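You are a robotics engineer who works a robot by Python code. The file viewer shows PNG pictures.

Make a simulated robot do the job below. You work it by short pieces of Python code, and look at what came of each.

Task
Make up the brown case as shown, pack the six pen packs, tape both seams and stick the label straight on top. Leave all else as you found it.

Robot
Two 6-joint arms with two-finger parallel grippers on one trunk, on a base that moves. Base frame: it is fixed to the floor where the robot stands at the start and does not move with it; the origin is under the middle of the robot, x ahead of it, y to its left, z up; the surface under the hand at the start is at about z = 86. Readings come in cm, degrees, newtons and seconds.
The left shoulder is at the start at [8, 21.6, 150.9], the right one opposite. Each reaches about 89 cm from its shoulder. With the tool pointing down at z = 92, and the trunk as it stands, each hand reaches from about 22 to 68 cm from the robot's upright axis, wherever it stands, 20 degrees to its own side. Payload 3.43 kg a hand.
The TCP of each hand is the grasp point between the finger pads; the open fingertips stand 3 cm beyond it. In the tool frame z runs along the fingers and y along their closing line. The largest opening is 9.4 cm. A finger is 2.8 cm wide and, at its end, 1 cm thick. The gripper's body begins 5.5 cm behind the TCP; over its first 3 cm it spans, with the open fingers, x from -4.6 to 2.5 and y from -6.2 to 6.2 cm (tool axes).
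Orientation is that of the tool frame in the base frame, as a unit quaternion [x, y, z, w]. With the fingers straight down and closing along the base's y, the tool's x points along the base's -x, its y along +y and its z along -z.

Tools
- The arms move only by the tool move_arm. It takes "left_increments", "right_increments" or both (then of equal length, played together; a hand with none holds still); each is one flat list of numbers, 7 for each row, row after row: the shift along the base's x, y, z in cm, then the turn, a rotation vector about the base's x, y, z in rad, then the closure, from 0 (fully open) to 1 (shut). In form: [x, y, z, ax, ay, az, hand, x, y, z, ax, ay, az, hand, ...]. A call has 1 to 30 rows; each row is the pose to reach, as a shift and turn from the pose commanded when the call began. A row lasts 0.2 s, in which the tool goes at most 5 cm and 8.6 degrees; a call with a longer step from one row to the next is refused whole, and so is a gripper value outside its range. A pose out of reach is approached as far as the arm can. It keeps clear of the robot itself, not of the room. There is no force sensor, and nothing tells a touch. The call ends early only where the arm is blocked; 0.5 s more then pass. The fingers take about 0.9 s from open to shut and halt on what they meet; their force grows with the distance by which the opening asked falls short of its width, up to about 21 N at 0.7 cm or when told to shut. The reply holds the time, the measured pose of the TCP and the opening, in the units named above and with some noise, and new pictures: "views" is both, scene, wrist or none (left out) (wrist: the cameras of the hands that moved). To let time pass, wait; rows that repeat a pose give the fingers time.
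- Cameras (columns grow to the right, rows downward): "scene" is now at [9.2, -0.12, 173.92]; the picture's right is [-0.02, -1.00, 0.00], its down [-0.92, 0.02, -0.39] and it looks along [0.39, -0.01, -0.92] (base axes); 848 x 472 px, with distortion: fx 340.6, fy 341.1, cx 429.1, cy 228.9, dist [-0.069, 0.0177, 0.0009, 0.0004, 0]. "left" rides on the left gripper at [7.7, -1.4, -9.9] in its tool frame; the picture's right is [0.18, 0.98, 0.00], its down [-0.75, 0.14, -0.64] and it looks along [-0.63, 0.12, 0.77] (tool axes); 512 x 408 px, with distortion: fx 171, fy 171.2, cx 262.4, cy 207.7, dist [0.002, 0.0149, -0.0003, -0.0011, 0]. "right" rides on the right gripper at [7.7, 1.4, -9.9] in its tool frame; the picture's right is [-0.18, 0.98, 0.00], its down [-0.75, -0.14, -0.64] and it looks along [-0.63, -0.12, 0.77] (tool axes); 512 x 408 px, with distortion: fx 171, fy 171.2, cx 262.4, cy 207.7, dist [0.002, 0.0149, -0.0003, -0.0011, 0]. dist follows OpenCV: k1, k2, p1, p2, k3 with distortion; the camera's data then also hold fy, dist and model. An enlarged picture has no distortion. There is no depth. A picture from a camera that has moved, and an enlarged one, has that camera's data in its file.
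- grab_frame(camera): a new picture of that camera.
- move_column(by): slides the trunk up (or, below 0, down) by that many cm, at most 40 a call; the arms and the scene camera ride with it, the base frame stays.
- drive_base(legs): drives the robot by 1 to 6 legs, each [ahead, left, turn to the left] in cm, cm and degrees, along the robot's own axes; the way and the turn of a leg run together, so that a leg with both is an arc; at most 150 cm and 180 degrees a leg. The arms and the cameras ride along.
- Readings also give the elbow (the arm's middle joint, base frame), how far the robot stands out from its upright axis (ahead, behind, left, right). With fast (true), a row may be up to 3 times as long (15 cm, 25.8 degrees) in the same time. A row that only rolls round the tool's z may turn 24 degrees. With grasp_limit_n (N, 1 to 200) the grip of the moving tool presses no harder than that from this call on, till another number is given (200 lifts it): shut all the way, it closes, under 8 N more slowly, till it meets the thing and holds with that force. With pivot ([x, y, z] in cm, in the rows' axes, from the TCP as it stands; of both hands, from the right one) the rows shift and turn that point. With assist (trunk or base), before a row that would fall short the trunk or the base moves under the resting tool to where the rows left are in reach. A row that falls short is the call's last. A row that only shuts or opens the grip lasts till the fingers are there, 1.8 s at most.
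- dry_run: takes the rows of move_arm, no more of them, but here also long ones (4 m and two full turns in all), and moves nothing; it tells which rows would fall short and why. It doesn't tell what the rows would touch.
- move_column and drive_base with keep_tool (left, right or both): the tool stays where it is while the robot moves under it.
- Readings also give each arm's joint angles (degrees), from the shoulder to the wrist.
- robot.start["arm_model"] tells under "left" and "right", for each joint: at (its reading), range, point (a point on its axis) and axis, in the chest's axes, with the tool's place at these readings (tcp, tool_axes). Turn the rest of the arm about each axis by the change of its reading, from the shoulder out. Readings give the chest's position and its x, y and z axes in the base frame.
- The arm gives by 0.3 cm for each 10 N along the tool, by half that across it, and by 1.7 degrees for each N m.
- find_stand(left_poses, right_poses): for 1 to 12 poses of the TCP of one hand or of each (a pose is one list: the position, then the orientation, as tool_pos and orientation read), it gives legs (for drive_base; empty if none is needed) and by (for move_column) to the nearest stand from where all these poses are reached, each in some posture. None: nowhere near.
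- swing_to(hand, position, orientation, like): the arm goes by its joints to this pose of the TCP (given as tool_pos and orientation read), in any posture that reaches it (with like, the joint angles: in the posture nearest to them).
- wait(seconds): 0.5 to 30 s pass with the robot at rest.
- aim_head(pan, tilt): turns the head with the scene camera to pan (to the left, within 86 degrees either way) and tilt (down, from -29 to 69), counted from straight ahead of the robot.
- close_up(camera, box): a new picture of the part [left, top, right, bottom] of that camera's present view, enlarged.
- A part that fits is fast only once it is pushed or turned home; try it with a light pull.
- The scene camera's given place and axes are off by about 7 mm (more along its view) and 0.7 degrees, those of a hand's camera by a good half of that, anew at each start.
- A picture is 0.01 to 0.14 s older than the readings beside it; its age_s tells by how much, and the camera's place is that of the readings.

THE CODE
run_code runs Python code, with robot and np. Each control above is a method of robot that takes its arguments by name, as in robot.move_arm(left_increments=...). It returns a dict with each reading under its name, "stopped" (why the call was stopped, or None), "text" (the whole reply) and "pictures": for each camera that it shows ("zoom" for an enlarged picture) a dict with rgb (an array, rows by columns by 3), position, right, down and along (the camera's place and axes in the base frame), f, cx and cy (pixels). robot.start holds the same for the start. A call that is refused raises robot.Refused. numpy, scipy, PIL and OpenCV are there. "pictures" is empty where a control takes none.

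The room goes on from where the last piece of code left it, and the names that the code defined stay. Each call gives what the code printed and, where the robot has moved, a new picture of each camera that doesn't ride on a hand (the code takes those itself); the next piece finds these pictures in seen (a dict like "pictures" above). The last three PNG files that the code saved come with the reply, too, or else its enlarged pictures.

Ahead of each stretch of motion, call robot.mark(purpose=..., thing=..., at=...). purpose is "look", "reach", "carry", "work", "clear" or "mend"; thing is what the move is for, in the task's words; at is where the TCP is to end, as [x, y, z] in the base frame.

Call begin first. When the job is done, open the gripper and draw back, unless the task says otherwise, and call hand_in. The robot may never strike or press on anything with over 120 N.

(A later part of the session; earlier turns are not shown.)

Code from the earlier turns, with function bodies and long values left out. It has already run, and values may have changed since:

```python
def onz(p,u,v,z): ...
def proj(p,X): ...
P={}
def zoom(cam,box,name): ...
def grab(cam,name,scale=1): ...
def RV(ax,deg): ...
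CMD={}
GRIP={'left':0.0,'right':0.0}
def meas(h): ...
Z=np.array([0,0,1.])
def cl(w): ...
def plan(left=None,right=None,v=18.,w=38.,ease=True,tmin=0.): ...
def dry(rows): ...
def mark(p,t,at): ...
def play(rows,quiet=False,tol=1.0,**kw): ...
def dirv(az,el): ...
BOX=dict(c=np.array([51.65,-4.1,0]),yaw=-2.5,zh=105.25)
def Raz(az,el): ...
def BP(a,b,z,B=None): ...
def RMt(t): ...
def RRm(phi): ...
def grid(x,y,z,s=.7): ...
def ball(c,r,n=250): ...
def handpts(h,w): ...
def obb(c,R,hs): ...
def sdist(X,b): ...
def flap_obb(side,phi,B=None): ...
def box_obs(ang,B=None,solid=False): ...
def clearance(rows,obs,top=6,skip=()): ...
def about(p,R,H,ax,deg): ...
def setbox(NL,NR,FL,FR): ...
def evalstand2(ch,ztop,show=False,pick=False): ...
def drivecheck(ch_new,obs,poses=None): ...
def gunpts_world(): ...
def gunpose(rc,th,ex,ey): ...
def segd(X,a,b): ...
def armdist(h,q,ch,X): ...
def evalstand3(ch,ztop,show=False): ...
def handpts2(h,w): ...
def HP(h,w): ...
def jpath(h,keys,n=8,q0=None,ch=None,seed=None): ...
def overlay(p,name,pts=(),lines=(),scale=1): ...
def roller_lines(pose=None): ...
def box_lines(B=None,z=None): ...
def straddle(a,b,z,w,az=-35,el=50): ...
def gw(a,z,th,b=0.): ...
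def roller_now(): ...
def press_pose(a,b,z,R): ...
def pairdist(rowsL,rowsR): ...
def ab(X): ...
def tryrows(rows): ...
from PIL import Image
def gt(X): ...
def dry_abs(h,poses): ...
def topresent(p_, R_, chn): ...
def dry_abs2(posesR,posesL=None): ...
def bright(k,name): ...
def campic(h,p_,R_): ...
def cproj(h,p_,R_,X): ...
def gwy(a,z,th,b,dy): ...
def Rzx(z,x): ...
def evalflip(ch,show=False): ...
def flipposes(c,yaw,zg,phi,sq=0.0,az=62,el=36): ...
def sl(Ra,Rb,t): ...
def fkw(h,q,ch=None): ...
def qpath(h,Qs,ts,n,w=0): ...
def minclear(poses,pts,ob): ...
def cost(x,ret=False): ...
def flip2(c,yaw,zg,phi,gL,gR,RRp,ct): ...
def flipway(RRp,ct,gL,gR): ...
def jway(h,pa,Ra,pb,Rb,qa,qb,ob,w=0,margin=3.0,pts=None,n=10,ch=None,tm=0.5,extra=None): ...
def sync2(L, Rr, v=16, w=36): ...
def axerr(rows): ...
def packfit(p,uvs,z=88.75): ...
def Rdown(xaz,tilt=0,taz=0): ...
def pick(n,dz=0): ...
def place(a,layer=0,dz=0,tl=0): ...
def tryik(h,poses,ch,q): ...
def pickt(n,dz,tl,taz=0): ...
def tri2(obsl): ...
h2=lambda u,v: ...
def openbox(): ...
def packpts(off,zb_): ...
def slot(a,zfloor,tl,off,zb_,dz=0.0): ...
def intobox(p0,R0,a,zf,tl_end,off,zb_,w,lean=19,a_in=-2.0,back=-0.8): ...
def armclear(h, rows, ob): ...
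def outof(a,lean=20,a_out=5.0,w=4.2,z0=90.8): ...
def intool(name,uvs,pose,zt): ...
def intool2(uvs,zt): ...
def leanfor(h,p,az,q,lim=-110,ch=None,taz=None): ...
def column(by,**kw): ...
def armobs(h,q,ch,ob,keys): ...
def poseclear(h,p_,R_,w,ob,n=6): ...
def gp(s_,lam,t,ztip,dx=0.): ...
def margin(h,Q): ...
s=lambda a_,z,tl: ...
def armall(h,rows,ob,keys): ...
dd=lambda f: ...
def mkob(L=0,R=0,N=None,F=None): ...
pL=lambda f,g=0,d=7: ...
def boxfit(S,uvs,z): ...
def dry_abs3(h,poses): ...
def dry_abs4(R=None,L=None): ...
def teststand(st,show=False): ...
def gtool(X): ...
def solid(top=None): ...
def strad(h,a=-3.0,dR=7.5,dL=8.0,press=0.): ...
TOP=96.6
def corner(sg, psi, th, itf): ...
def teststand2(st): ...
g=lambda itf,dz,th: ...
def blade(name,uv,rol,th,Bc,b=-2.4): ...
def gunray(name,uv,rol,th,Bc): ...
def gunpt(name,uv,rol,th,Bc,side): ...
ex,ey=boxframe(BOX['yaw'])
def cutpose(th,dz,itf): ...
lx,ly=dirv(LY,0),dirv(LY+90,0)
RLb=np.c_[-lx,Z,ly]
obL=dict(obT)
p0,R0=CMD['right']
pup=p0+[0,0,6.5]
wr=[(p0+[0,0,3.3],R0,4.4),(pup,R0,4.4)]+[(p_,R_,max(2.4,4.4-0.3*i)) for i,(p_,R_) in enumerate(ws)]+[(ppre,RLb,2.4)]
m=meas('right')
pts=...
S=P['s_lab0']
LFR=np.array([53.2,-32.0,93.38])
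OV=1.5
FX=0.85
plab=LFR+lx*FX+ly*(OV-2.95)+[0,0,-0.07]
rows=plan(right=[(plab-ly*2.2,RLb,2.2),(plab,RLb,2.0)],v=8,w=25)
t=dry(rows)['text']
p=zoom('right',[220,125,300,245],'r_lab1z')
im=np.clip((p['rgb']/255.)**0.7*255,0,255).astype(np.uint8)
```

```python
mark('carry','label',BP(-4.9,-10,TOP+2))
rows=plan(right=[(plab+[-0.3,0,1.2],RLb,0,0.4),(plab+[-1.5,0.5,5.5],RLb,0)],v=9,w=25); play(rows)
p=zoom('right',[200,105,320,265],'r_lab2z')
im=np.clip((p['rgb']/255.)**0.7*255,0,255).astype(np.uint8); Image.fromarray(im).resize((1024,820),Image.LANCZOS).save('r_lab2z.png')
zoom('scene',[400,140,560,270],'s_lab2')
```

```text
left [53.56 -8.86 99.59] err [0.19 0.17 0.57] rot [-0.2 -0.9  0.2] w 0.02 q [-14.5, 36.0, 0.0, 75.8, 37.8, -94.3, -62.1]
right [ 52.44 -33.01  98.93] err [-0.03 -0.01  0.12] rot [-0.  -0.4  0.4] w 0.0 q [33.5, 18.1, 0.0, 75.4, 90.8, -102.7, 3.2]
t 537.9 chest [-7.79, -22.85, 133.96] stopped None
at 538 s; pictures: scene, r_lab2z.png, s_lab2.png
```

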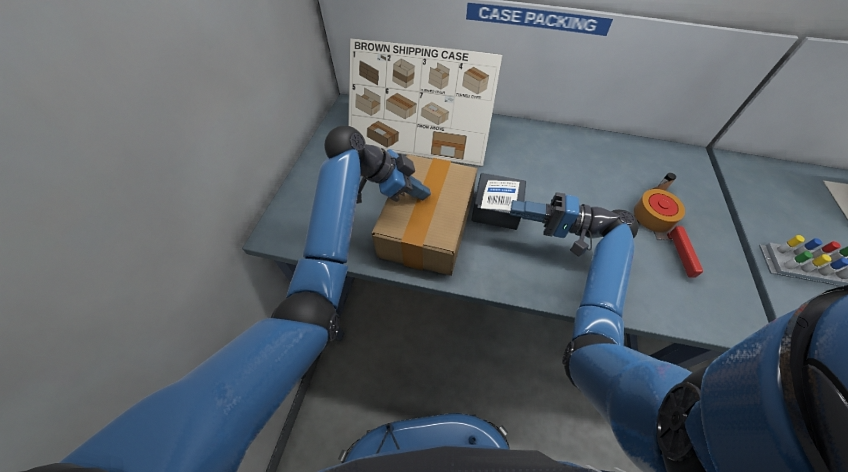

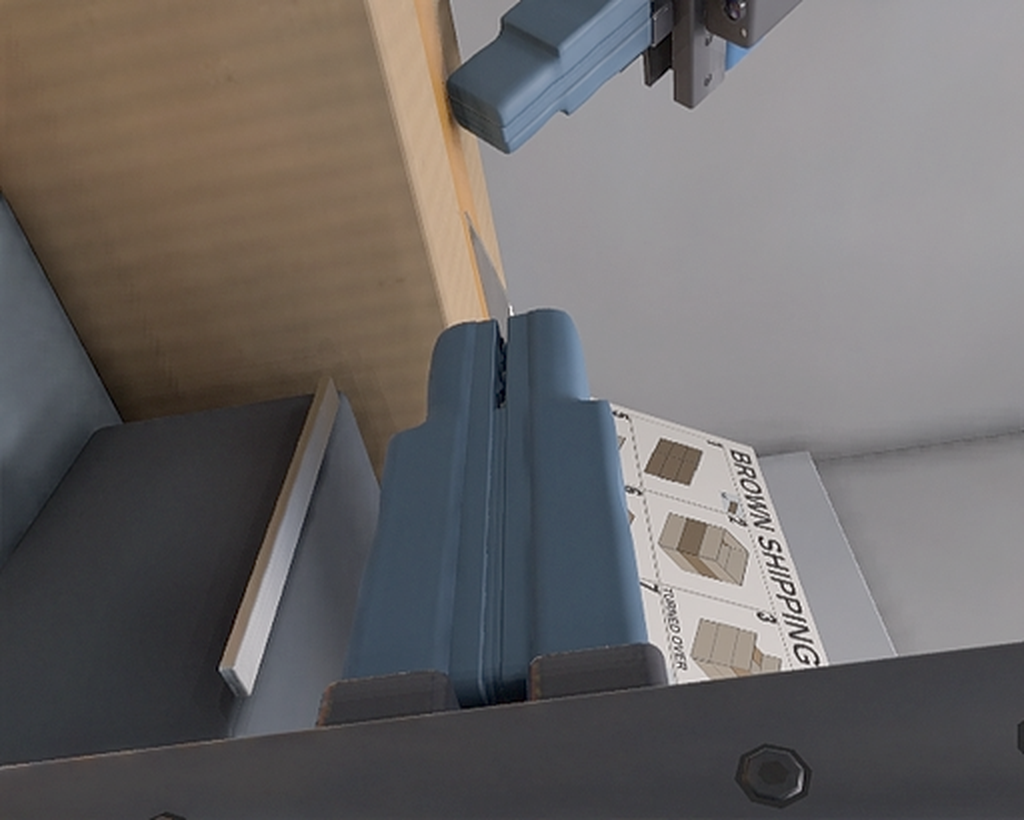

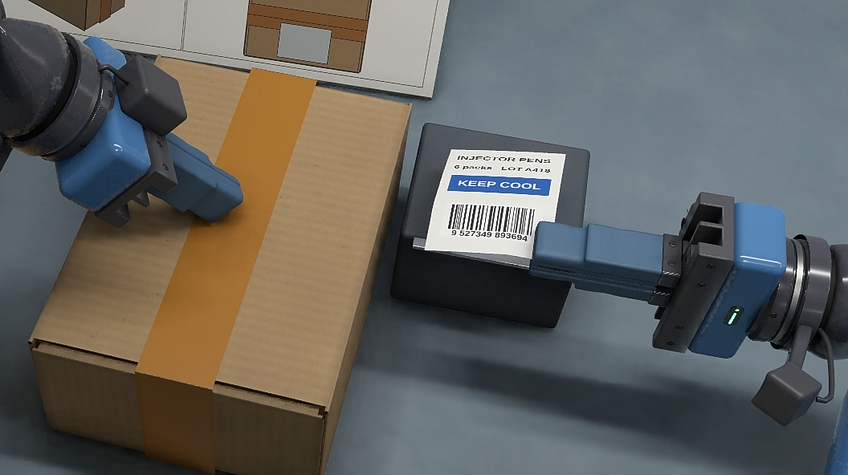

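```python
S=zoom('scene',[470,160,540,225],'s_lab2z')
m=meas('right'); flat=np.array([m[0]+m[1]@[x,0,z] for x,z in ((0.77,1.45),(0.77,9.15),(-10.78,1.45),(-10.78,9.15))])
print(flat.round(2),proj(S,flat).round(0))
p=zoom('left',[150,140,250,220],'l_lab2z'); Image.fromarray(p['rgb']).resize((1024,820),Image.LANCZOS).save('l_lab2z.png')
print((proj(p,flat)*2).round(0))
```

```text
[[ 51.74 -31.52  98.92]
 [ 52.12 -23.83  98.93]
 [ 63.28 -32.1   99.01]
 [ 63.66 -24.4   99.01]] [[501. 375.]
 [251. 331.]
 [530. 106.]
 [298.  68.]]
[[ 425.  734.]
 [ 537.  699.]
 [ 989.  831.]
 [1194.  822.]]
at 538 s; pictures: s_lab2z.png, l_lab2z.png
```

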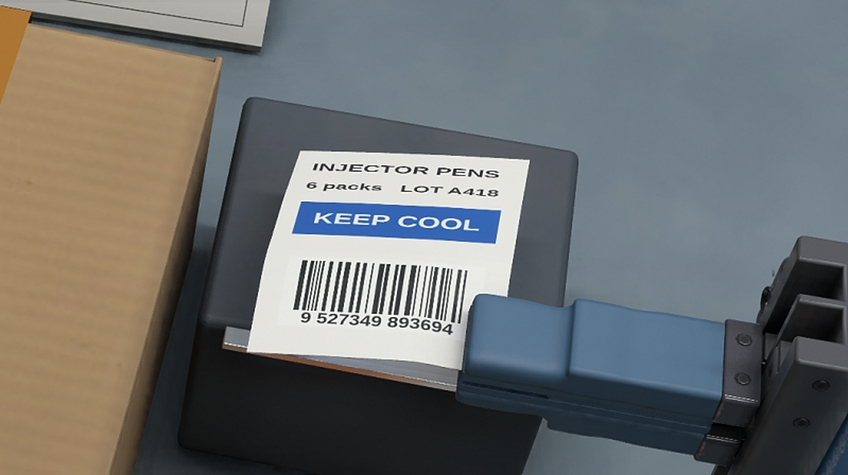

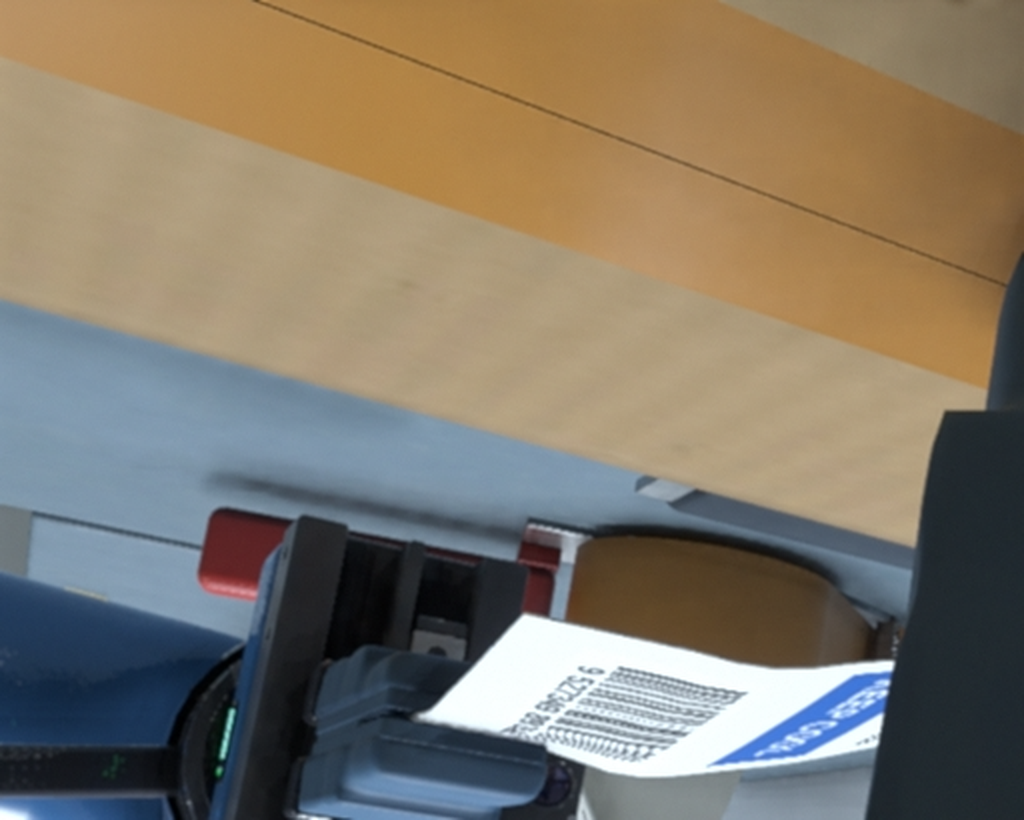

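```python
S=P['s_lab2z']; Lz=P['l_lab2z']
X,e=tri2([(S,(246,352)),(Lz,(262,307))]); print('front L',X.round(2),e)
X,e=tri2([(S,(246,352)),(P['r_lab2z'],(233.5,105))]); print('front L',X.round(2),e)
X,e=tri2([(S,(292,233)),(Lz,(437,337))]); print('blue L near',X.round(2),e)
X,e=tri2([(S,(497,243)),(Lz,(354,383))]); print('blue R near',X.round(2),e)
for n,uv in (('far L',(300,151)),('far R',(530,160))):
    for z in (94,94.5,95,95.5,96,96.5,97): print(n,(onz(S,*uv,z)+[0.25,0,0]).round(2),end=' | ')
    print()
```

```text
front L [ 51.89 -23.81  97.87] [np.float64(0.18), np.float64(0.18)]
front L [ 51.88 -23.78  98.04] [np.float64(0.09), np.float64(0.09)]
blue L near [ 57.57 -24.88  97.48] [np.float64(0.08), np.float64(0.08)]
blue R near [ 56.97 -31.27  98.8 ] [np.float64(0.17), np.float64(0.17)]
far L [ 64.98 -25.09  94.  ] | far L [ 64.49 -25.06  94.5 ] | far L [ 64.01 -25.02  95.  ] | far L [ 63.53 -24.99  95.5 ] | far L [ 63.05 -24.96  96.  ] | far L [ 62.57 -24.92  96.5 ] | far L [ 62.08 -24.89  97.  ] | 
far R [ 65.97 -33.14  94.  ] | far R [ 65.48 -33.04  94.5 ] | far R [ 64.99 -32.95  95.  ] | far R [ 64.5  -32.85  95.5 ] | far R [ 64.01 -32.75  96.  ] | far R [ 63.52 -32.66  96.5 ] | far R [ 63.03 -32.56  97.  ] |
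at 538 s; pictures: none, as the robot has not moved
```

```python
FRt=np.array([0.77,0,1.45])
def labpose(h,t=0.,da=0.,db=0.,dyaw=0.):
    yw=-5.3+dyaw; ax,ay=dirv(yw,0),dirv(yw+90,0)
    R=RV(ax,-t)@np.c_[-ax,Z,ay]
    return BP(-5.83+da,-8.3+db,TOP+h)-R@FRt+[0.05,0.02,-0.14],R
print(labpose(1.4,8)[1][:,2].round(2),poseclear('right',*labpose(1.55,8),0,dict(obL,box=solid()),4))
RLp=Raz(BOX['yaw']-58,55)
l0=CMD['left']; lw=press_pose(2.0,2.0,TOP+4.5,RLp)
hov=labpose(4.6,0,0.45,0.4)
wr=[(CMD['right'][0]+[-1,2.5,2.3],sl(RLb,hov[1],0.3),0),(hov[0]+[0.3,-2,0.2],hov[1],0),hov+(0,0.45)]
wl=[(l0[0]+[0,0.2,2.5],l0[1],0),(lw,RLp,0)]
rows=plan(left=wl,right=wr,v=11,w=25); t=dry(rows)['text']; clearance(rows,{k:v for k,v in dict(obL,box=solid()).items() if k!='label'},4); pairdist(rows['left'],rows['right']); assert 'every row' in t
mark('carry','label',labpose(1.55,8)[0]); play(rows)
zoom('scene',[375,140,505,260],'s_lab3'); grab('left','l_lab3',2)
p=zoom('right',[200,105,320,265],'r_lab3z'); Image.fromarray(np.clip((p['rgb']/255.)**0.7*255,0,255).astype(np.uint8)).resize((1024,820),Image.LANCZOS).save('r_lab3z.png')
```

```text
[ 0.09  0.99 -0.14] [(0.18, 'finger', 'box'), (3.13, 'body', 'label'), (4.86, 'body', 'bar'), (5.39, 'finger', 'label')]
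every row is in reach
  clear ('left', 'finger', 'box') (-0.6, 0)
  clear ('right', 'finger', 'box') (3.0, 9)
  clear ('right', 'body', 'bar') (3.6, 3)
  clear ('right', 'body', 'printer') (3.8, 2)
  between hands (8.1, 9, 'finger')
left [ 56.33  -8.83 104.38] err [0.16 0.2  0.2 ] rot [-0.2 -0.6 -0. ] w 0.02 q [-16.4, 43.5, 0.0, 73.2, 31.8, -98.1, -55.3]
right [ 49.   -20.44 101.14] err [ 0.14 -0.19  0.08] rot [-0.  -0.2  0.7] w 0.0 q [17.7, 8.4, 0.0, 92.9, 89.0, -85.2, 11.1]
t 540.2 chest [-7.78, -22.88, 133.98] stopped None
at 540 s; pictures: scene, s_lab3.png, l_lab3.png, r_lab3z.png
```

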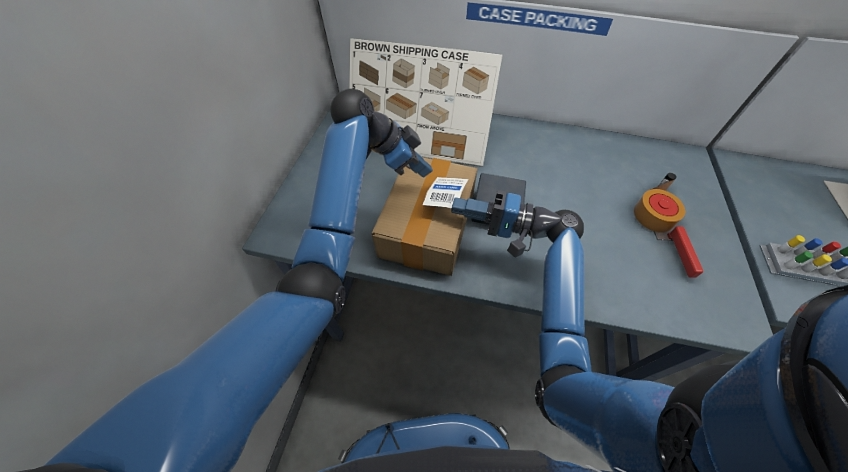

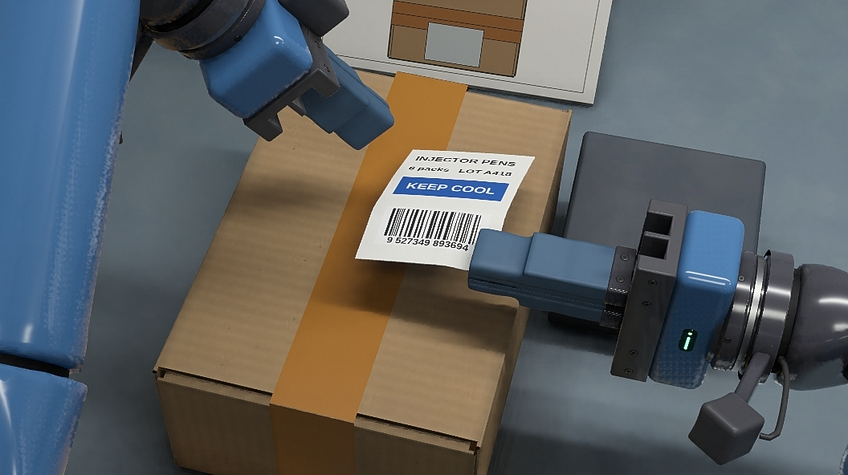

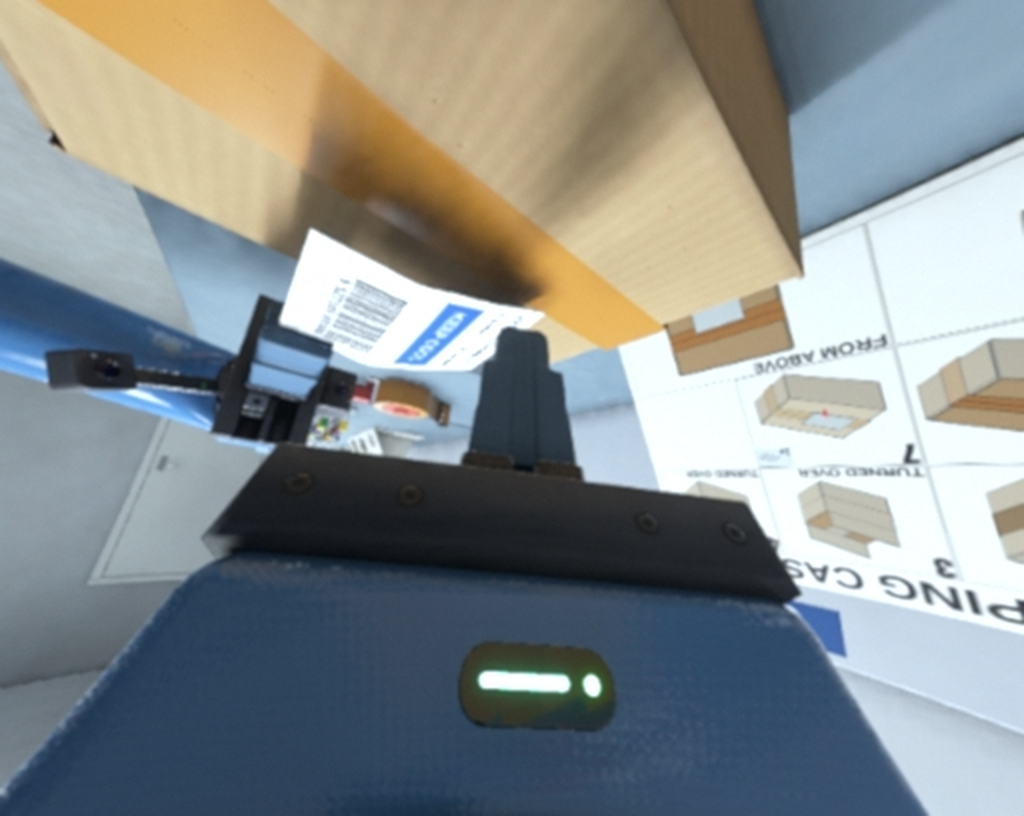

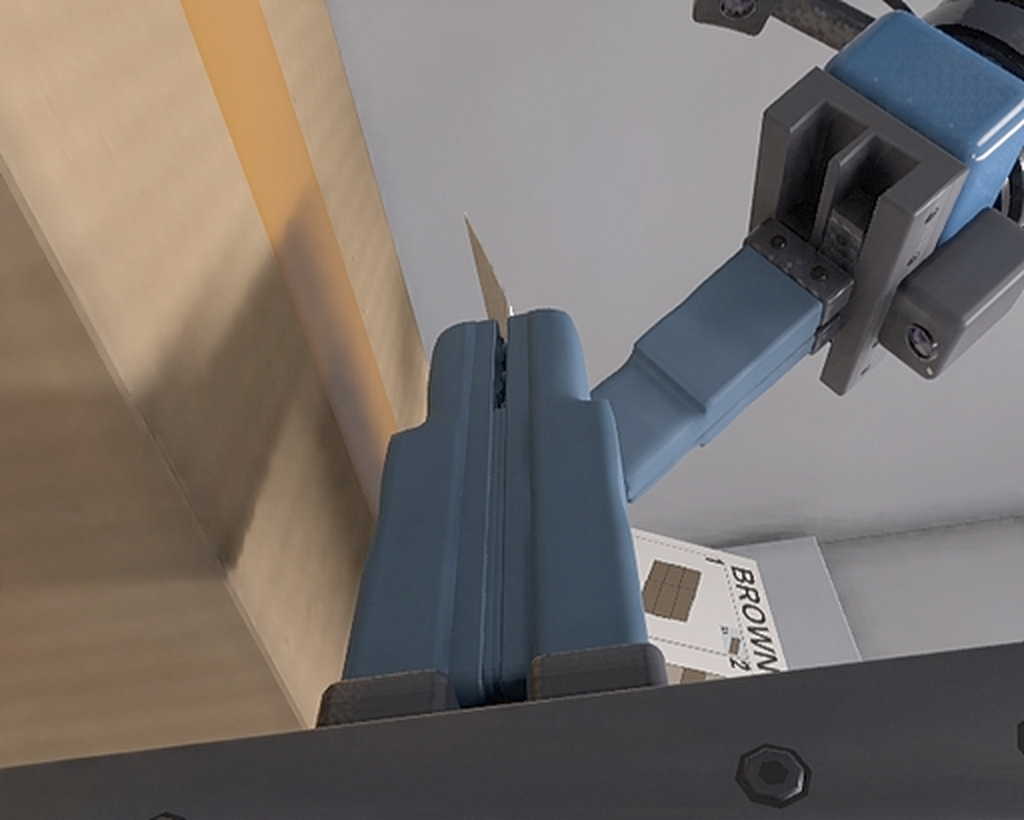

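```python
S=P['s_lab3']; L=P['l_lab3']
for n,o in (('far L',[(S,(413,150)),(L,h2(543,313))]),('front L',[(S,(355,258)),(L,h2(310,229))]),('tape far L',[(S,(397,72)),(L,h2(663,327))]),('NR',[(S,(476,442)),(L,h2(62,148))])):
    X,e=tri2(o); print(n,ab(X),e)
m=meas('right'); print('FR by hand',ab(m[0]+m[1]@FRt),np.degrees(np.arctan2(m[1][1,2],m[1][0,2]))-90)
for n,uv in (('FR',(571,111)),('NR',(476,442)),('NL',(158,368)),('tape near L',(270,403)),('tape near R',(355,421)),('tape far L',(397,72)),('tape far R',(467,84))): print(n,ab(onz(S,*uv,TOP)))
print('far R',[ab(onz(S,535,156,z)) for z in (99,99.5)])
```

```text
far L [ 5.36 -0.65 97.83] [np.float64(0.18), np.float64(0.18)]
front L [ -5.58  -0.07 100.19] [np.float64(0.15), np.float64(0.15)]
tape far L [13.07  2.38 96.43] [np.float64(0.25), np.float64(0.25)]
NR [-13.08  -8.93  96.33] [np.float64(0.16), np.float64(0.16)]
FR by hand [ -5.19  -8.06 101.14] -4.616799865358757
FR [12.77 -9.27 96.6 ]
NR [-13.08  -9.03  96.6 ]
NL [-13.13   9.17  96.6 ]
tape near L [-13.67   2.42  96.6 ]
tape near R [-13.54  -2.39  96.6 ]
tape far L [13.24  2.46 96.6 ]
tape far R [13.38 -2.25 96.6 ]
far R [array([ 6.  , -8.08, 99.  ]), array([ 5.53, -8.13, 99.5 ])]
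at 540 s; pictures: none, as the robot has not moved
```

```python
fin=labpose(1.55,8,-0.05,0.12,-0.3)
wr=[labpose(3.35,0,0.5,0.35,-0.3)+(0,0.5),labpose(2.4,3,0.15,0.22,-0.3)+(0,0.4),fin+(0,0.5)]
wl=[None,None,(press_pose(2.3,-1.0,TOP+3.2,RLp),RLp,0)]
rows=plan(left=wl,right=wr,v=8,w=20); t=dry(rows)['text']; assert 'every row' in t
mark('carry','label',fin[0]); play(rows)
S=zoom('scene',[375,140,505,260],'s_lab4'); grab('left','l_lab4',2)
```

```text
every row is in reach
left [ 56.37 -11.95 103.14] err [0.18 0.09 0.26] rot [-0.2 -0.6 -0. ] w 0.02 q [-19.4, 42.7, 0.0, 72.2, 30.7, -95.2, -53.9]
right [ 48.41 -20.51  98.4 ] err [ 0.08 -0.04  0.19] rot [ 0.1 -0.5  0.3] w 0.0 q [17.8, 7.0, 0.0, 94.6, 81.1, -86.3, 11.8]
t 542.4 chest [-7.77, -22.88, 133.98] stopped None
at 542 s; pictures: scene, s_lab4.png, l_lab4.png
```

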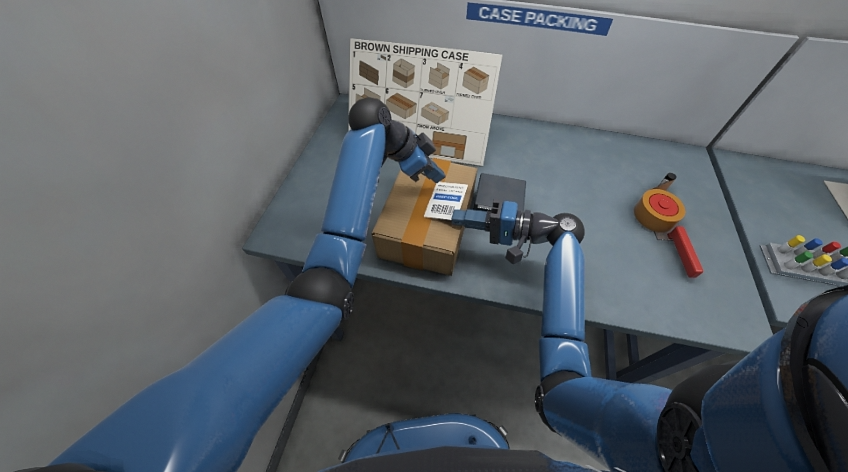

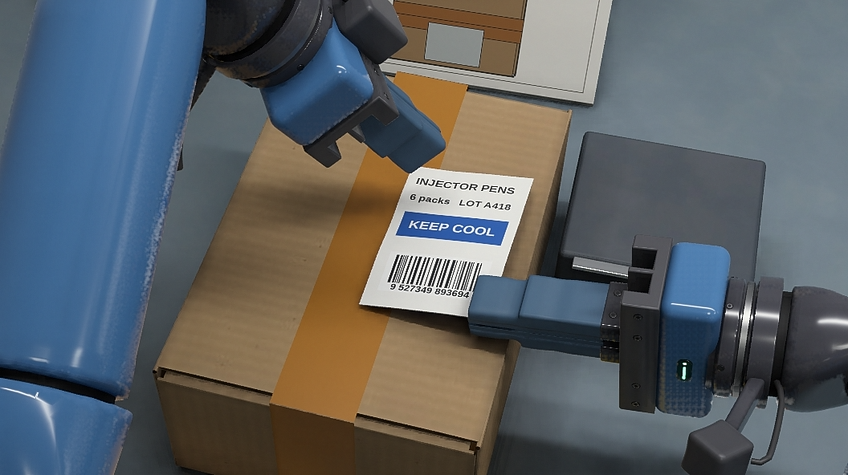

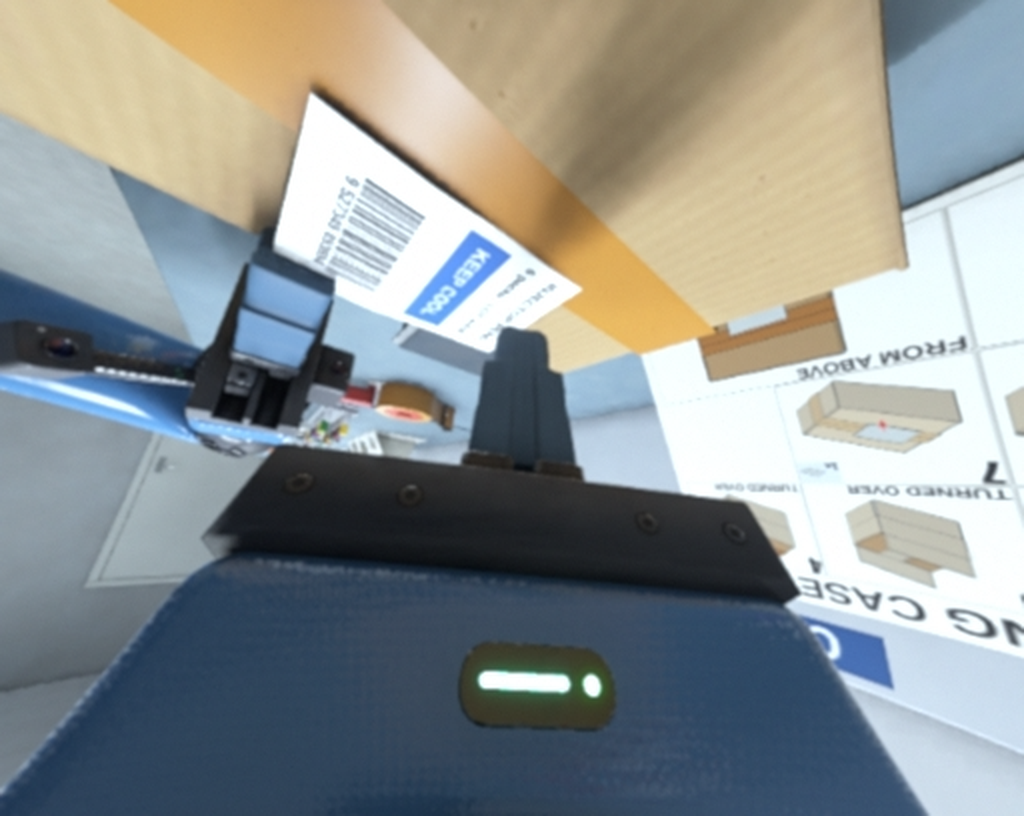

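```python
S=P['s_lab4']; L=P['l_lab4']
X,e=tri2([(S,(359,304)),(L,h2(311,91))]); print('front L',ab(X),e)
print('scene front L',[ab(onz(S,359,304,z)) for z in (96.65,96.9,97.2)],'left edge',ab(onz(S,408,175,96.65)),'far R',[ab(onz(S,533,177,z)) for z in (96.65,97,97.4)])
print('L far L',ab(onz(L,*h2(581,289),96.65)),'mid',ab(onz(L,*h2(470,215),96.7)),'front L',[ab(onz(L,*h2(311,91),z)) for z in (96.65,96.9,97.2)])
print('L tape',[ab(onz(L,*h2(*uv),96.62)) for uv in ((385,0),(560,180),(715,330),(115,0),(285,115))])
```

```text
front L [-6.04 -0.4  96.76] [np.float64(0.09), np.float64(0.09)]
scene front L [array([-5.87, -0.41, 96.65]), array([-6.05, -0.46, 96.9 ]), array([-6.27, -0.53, 97.2 ])] left edge [ 4.56 -0.58 96.65] far R [array([ 6.46, -8.07, 96.65]), array([ 6.14, -8.11, 97.  ]), array([ 5.77, -8.15, 97.4 ])]
L far L [ 4.97 -0.44 96.65] mid [-1.05 -0.61 96.7 ] front L [array([-6.11, -0.42, 96.65]), array([-6.09, -0.19, 96.9 ]), array([-6.07,  0.09, 97.2 ])]
L tape [array([-5.2 ,  2.69, 96.62]), array([ 0.3 ,  2.63, 96.62]), array([12.42,  2.59, 96.62]), array([-9.47, -1.86, 96.62]), array([-6.56, -1.71, 96.62])]
at 542 s; pictures: none, as the robot has not moved
```

```python
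pr1=press_pose(2.6,-3.0,TOP-0.42,RLp)
rows=plan(left=[(pr1+[0,0,1.4],RLp,0),(pr1,RLp,0,0.5)],v=8,w=20); t=dry(rows)['text']; pairdist(rows['left'],[(CMD['right'][0],CMD['right'][1],1.0)]); assert 'every row' in t
mark('work','label',pr1); play(rows,quiet=True)
p0,R0=CMD['right']
pclr=p0-ey*7+[-1.0,0,2.0]
mark('clear','label',pclr)
play({'right':[(p0+[0,0,0.15],R0,cl(0.7))]},quiet=True)
rows=plan(right=[(p0-ey*2.8+[0,0,0.3],R0,0.8,0.6),(pclr,R0,2.0)],v=10,w=20); play(rows)
S=zoom('scene',[375,140,505,260],'s_lab5'); grab('left','l_lab5',2); grab('right','r_lab5',2)
```

```text
every row is in reach
  between hands (5.7, 5, 'finger')
left [ 56.46 -13.87  99.79] err [0.16 0.19 0.53] rot [-0.1 -0.7 -0. ] w 0.02 q [-21.3, 41.4, 0.0, 68.3, 30.0, -89.7, -55.0]
right [ 46.76 -27.51 100.35] err [ 0.09 -0.07  0.14] rot [ 0.1 -0.1  0.2] w 1.93 q [28.0, 5.7, 0.0, 99.7, 83.5, -96.5, 14.7]
t 546.8 chest [-7.73, -22.96, 133.93] stopped None
at 547 s; pictures: scene, s_lab5.png, l_lab5.png, r_lab5.png
```

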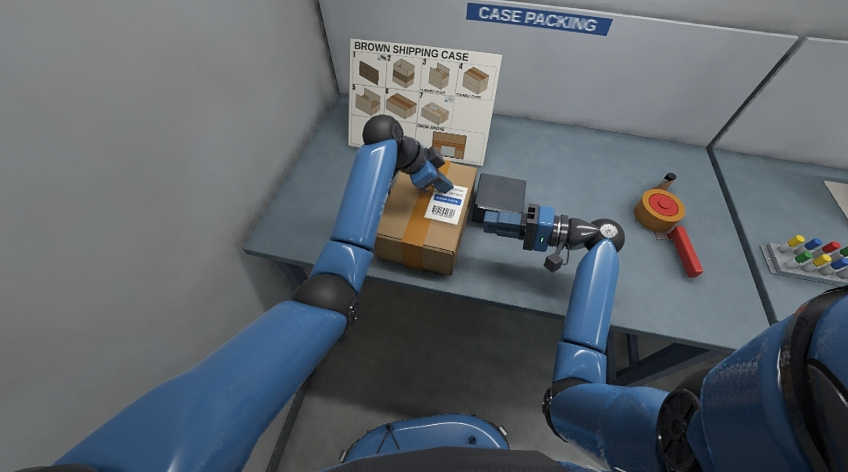

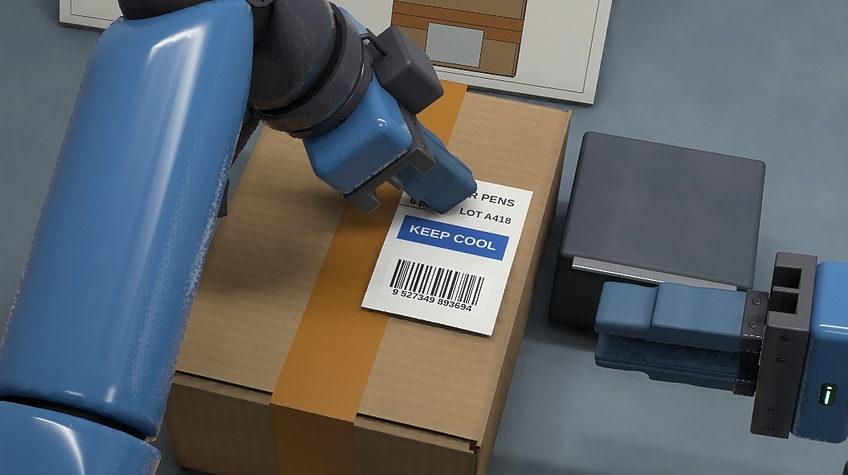

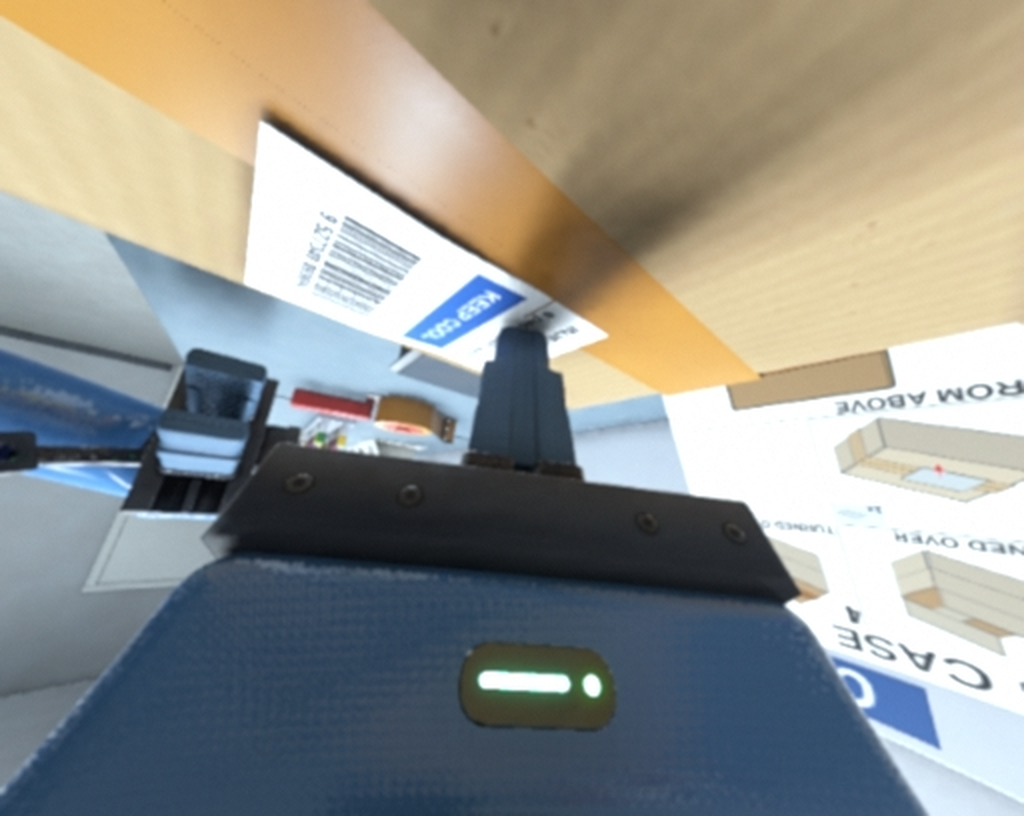

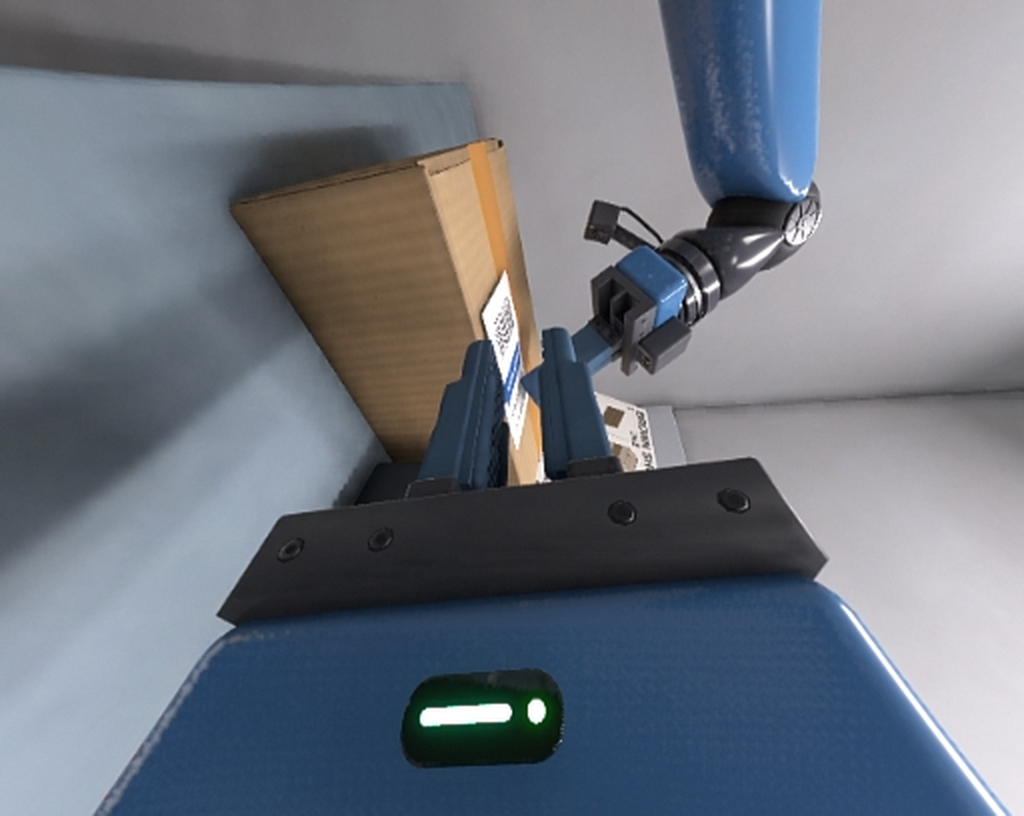

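```python
S=zoom('scene',[420,178,475,228],'s_lab5z')
p=zoom('left',[110,45,320,200],'l_lab5z'); Image.fromarray(p['rgb']).resize((1024,820),Image.LANCZOS).save('l_lab5z.png')
p=zoom('right',[225,120,290,235],'r_lab5z'); Image.fromarray(p['rgb']).resize((1024,820),Image.LANCZOS).save('r_lab5z.png')
S=P['s_lab5']
for n,uv in (('front L',(361,306)),('front R',(491,335)),('far R',(531,192)),('step',(398,204))): print(n,ab(onz(S,*uv,96.75)))
```

```text
front L [-6.07 -0.6  96.75]
front R [-6.08 -8.27 96.75]
far R [ 5.12 -8.24 96.75]
step [ 2.   -0.63 96.75]
at 547 s; pictures: s_lab5z.png, l_lab5z.png, r_lab5z.png
```

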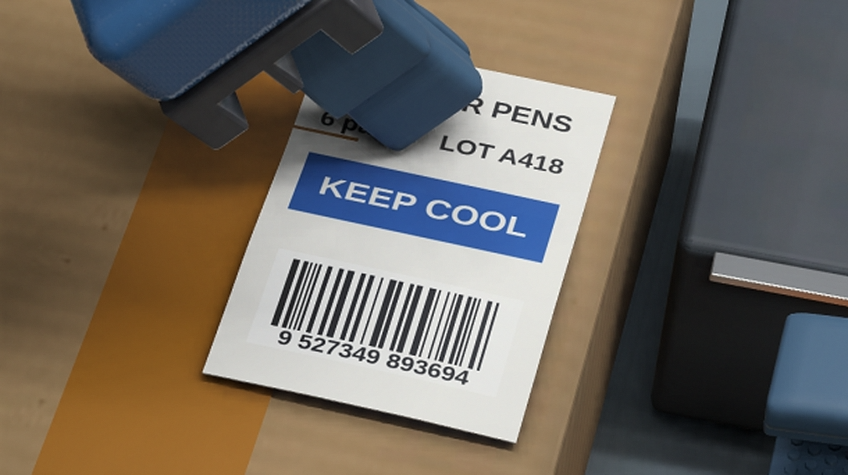

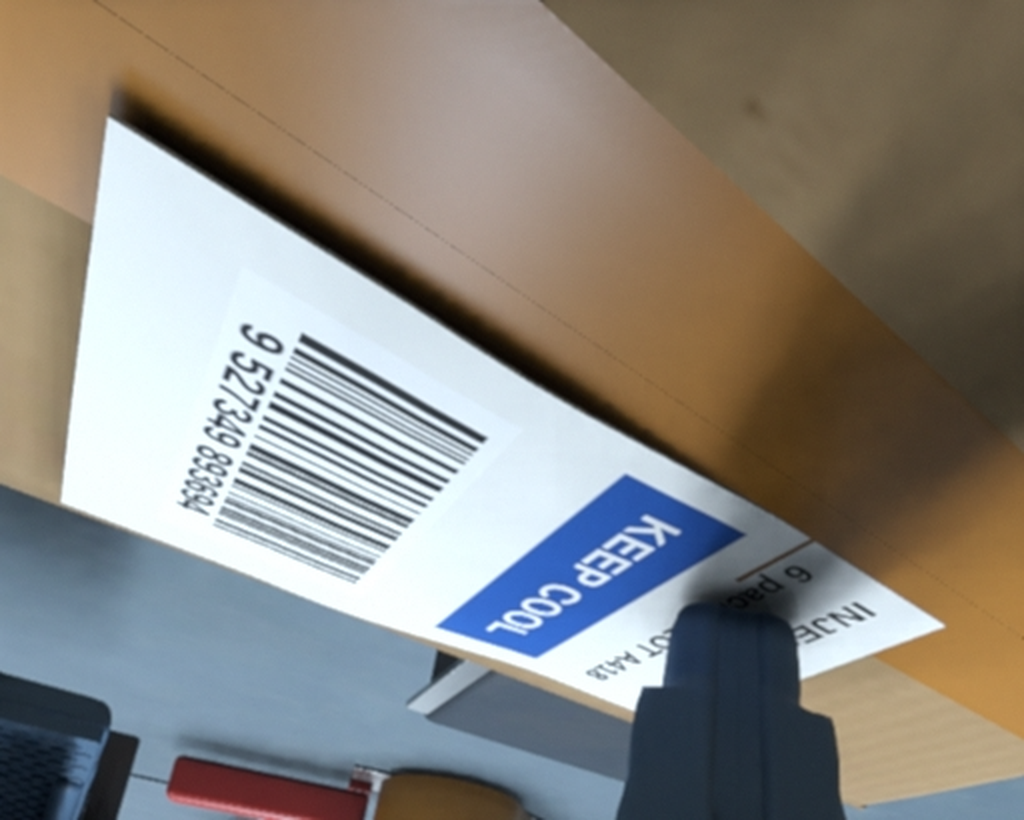

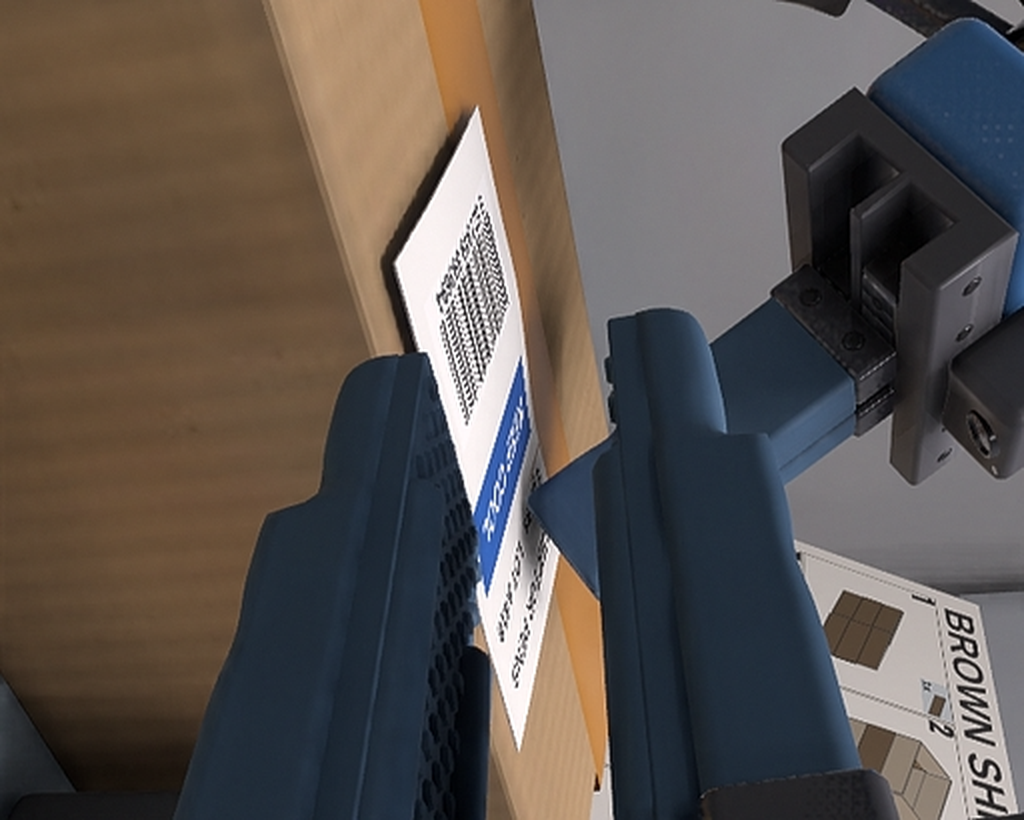

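```python
def dabs(pts,depth=0.4,hop=0.9):
    wl=[]; cur=CMD['left'][0]
    for a,b in pts:
        pp_=press_pose(a,b,TOP-depth,RLp)
        wl+=[(cur+[0,0,hop+depth],RLp,0,0.2),(pp_+[0,0,hop+depth],RLp,0,0.4),(pp_,RLp,0,0.4),(pp_,RLp,0,0.2)]; cur=pp_
    return wl
wl=dabs([(-0.8,-4.5),(-4.1,-4.5)])
rows=plan(left=wl,v=12,w=25,ease=False); t=dry(rows)['text']; pairdist(rows['left'],[(CMD['right'][0],CMD['right'][1],GRIP['right'])]); assert 'every row' in t
print([round(r_[0][2],2) for r_ in rows['left']])
mark('work','label',wl[-1][0]); play(rows)
S=zoom('scene',[420,178,475,228],'s_lab6z')
p=zoom('left',[170,90,380,245],'l_lab6z'); Image.fromarray(p['rgb']).resize((1024,820),Image.LANCZOS).save('l_lab6z.png')
p=zoom('right',[225,120,290,235],'r_lab6z'); Image.fromarray(p['rgb']).resize((1024,820),Image.LANCZOS).save('r_lab6z.png')
```

```text
every row is in reach
  between hands (7.0, 8, 'finger')
[np.float64(100.56), np.float64(100.57), np.float64(100.58), np.float64(99.93), np.float64(99.28), np.float64(99.28), np.float64(100.58), np.float64(100.58), np.float64(100.58), np.float64(99.93), np.float64(99.28), np.float64(99.28)]
left [ 49.77 -14.71  99.82] err [0.28 0.22 0.54] rot [-0.3 -0.8  0.1] w 0.02 q [-22.7, 30.4, 0.0, 88.0, 29.7, -96.5, -49.5]
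right [ 46.77 -27.5  100.35] err [ 0.1  -0.06  0.14] rot [-0.  -0.   0.2] w 1.93 q [27.9, 5.8, 0.0, 99.7, 83.5, -96.5, 14.7]
t 549.4 chest [-7.74, -22.96, 133.94] stopped None
at 549 s; pictures: scene, s_lab6z.png, l_lab6z.png, r_lab6z.png
```

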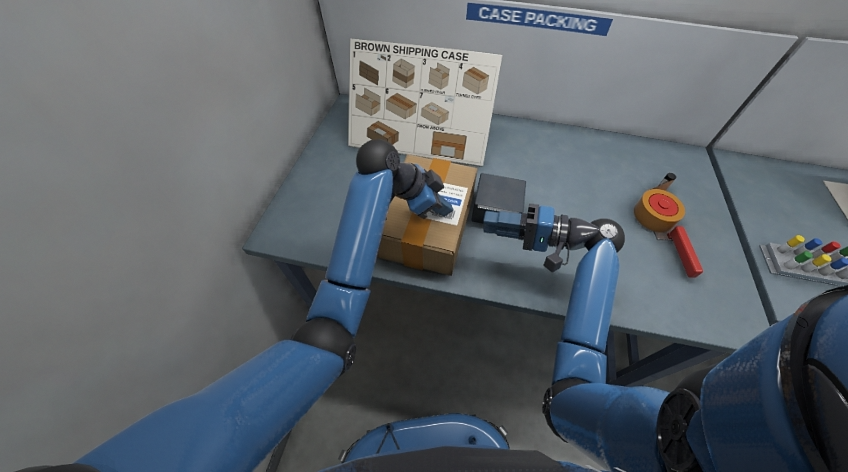

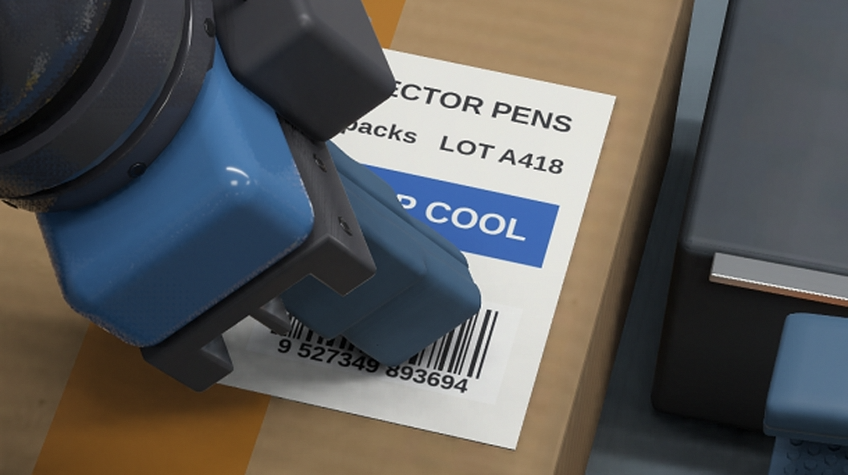

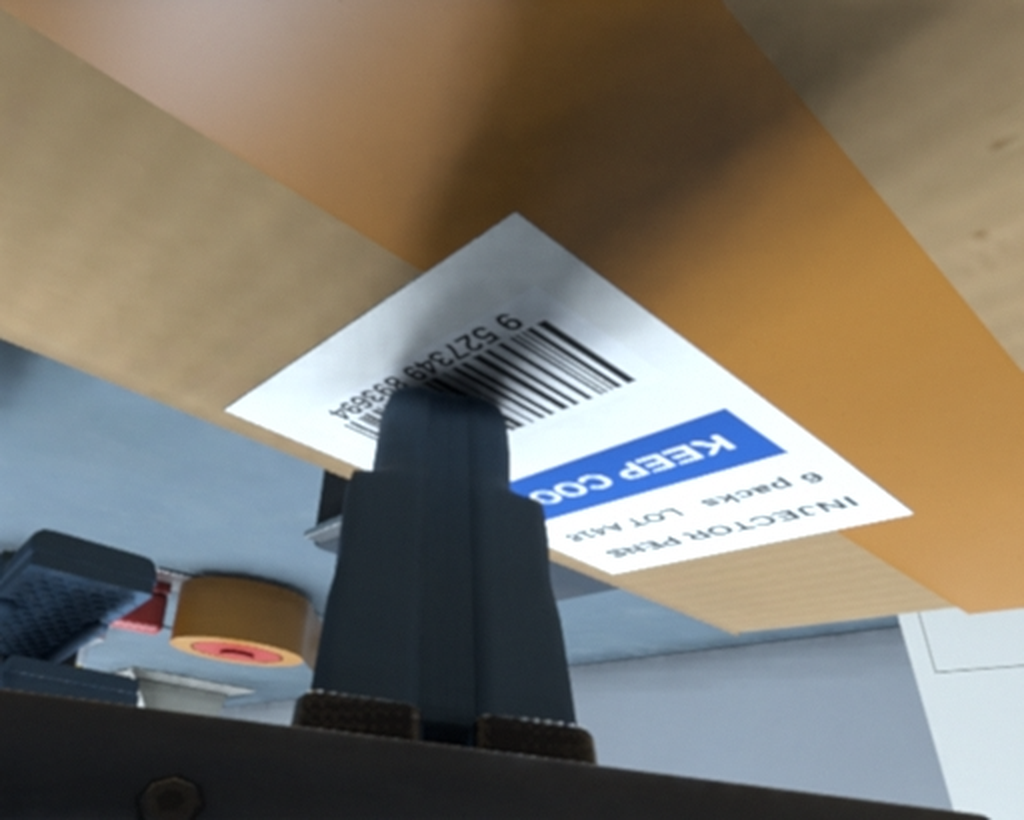

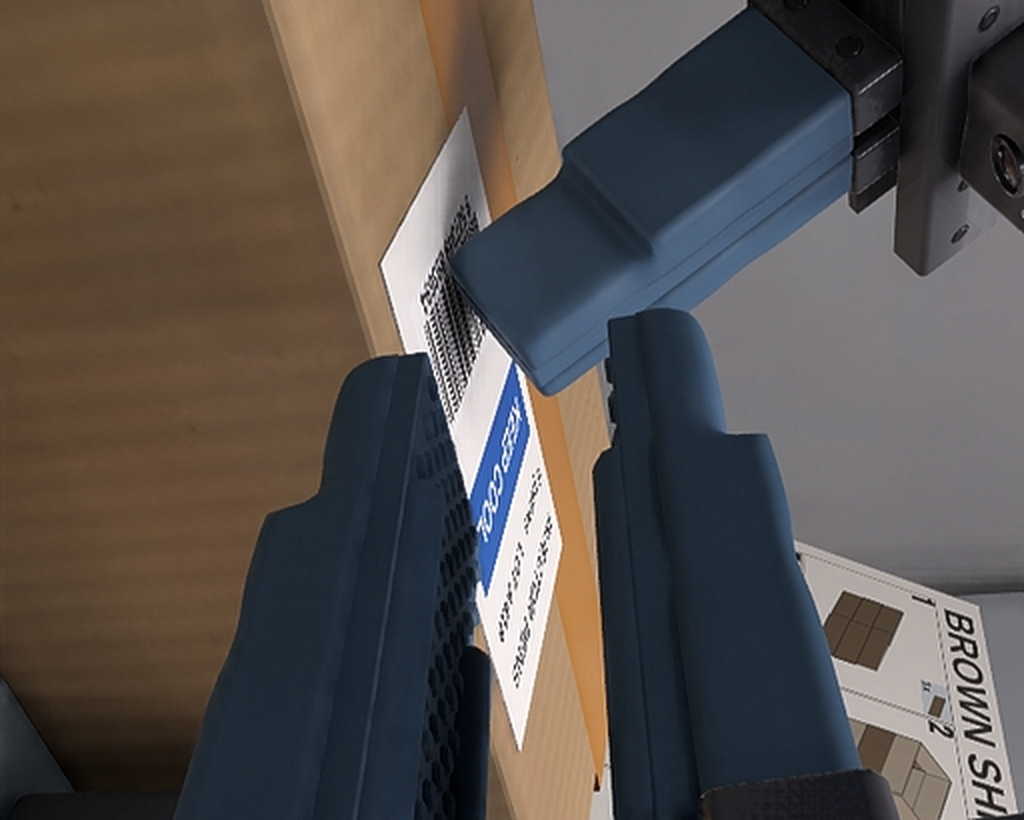

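```python
S=P['s_lab6z']; Rz=P['r_lab6z']; S5=P['s_lab5z']; R5=P['r_lab5z']; L6=P['l_lab6z']
for n,o in (('front R stuck',[(S,(516,449)),(Rz,h2(381,263))]),('front R loose',[(S5,(516,443)),(R5,h2(394,262))]),('far R',[(S,(616,97)),(Rz,h2(520,749))]),
            ('front L stuck',[(L6,h2(517,212)),(Rz,h2(467,108))]),('far L',[(L6,h2(913,513)),(Rz,h2(562,545))]),('far R',[(L6,h2(613,574)),(Rz,h2(520,749))]),('front R',[(L6,h2(225,410)),(Rz,h2(381,263))])):
    X,e=tri2(o); print(n,ab(X),e)
```

```text
front R stuck [-6.26 -8.31 96.59] [np.float64(0.06), np.float64(0.06)]
front R loose [-6.24 -8.29 96.8 ] [np.float64(0.06), np.float64(0.06)]
far R [ 5.18 -8.29 96.61] [np.float64(0.08), np.float64(0.08)]
front L stuck [-6.27 -0.63 96.47] [np.float64(0.07), np.float64(0.07)]
far L [ 5.17 -0.74 96.5 ] [np.float64(0.04), np.float64(0.04)]
far R [ 5.07 -8.3  96.54] [np.float64(0.04), np.float64(0.04)]
front R [-6.32 -8.22 96.48] [np.float64(0.07), np.float64(0.07)]
at 549 s; pictures: none, as the robot has not moved
```

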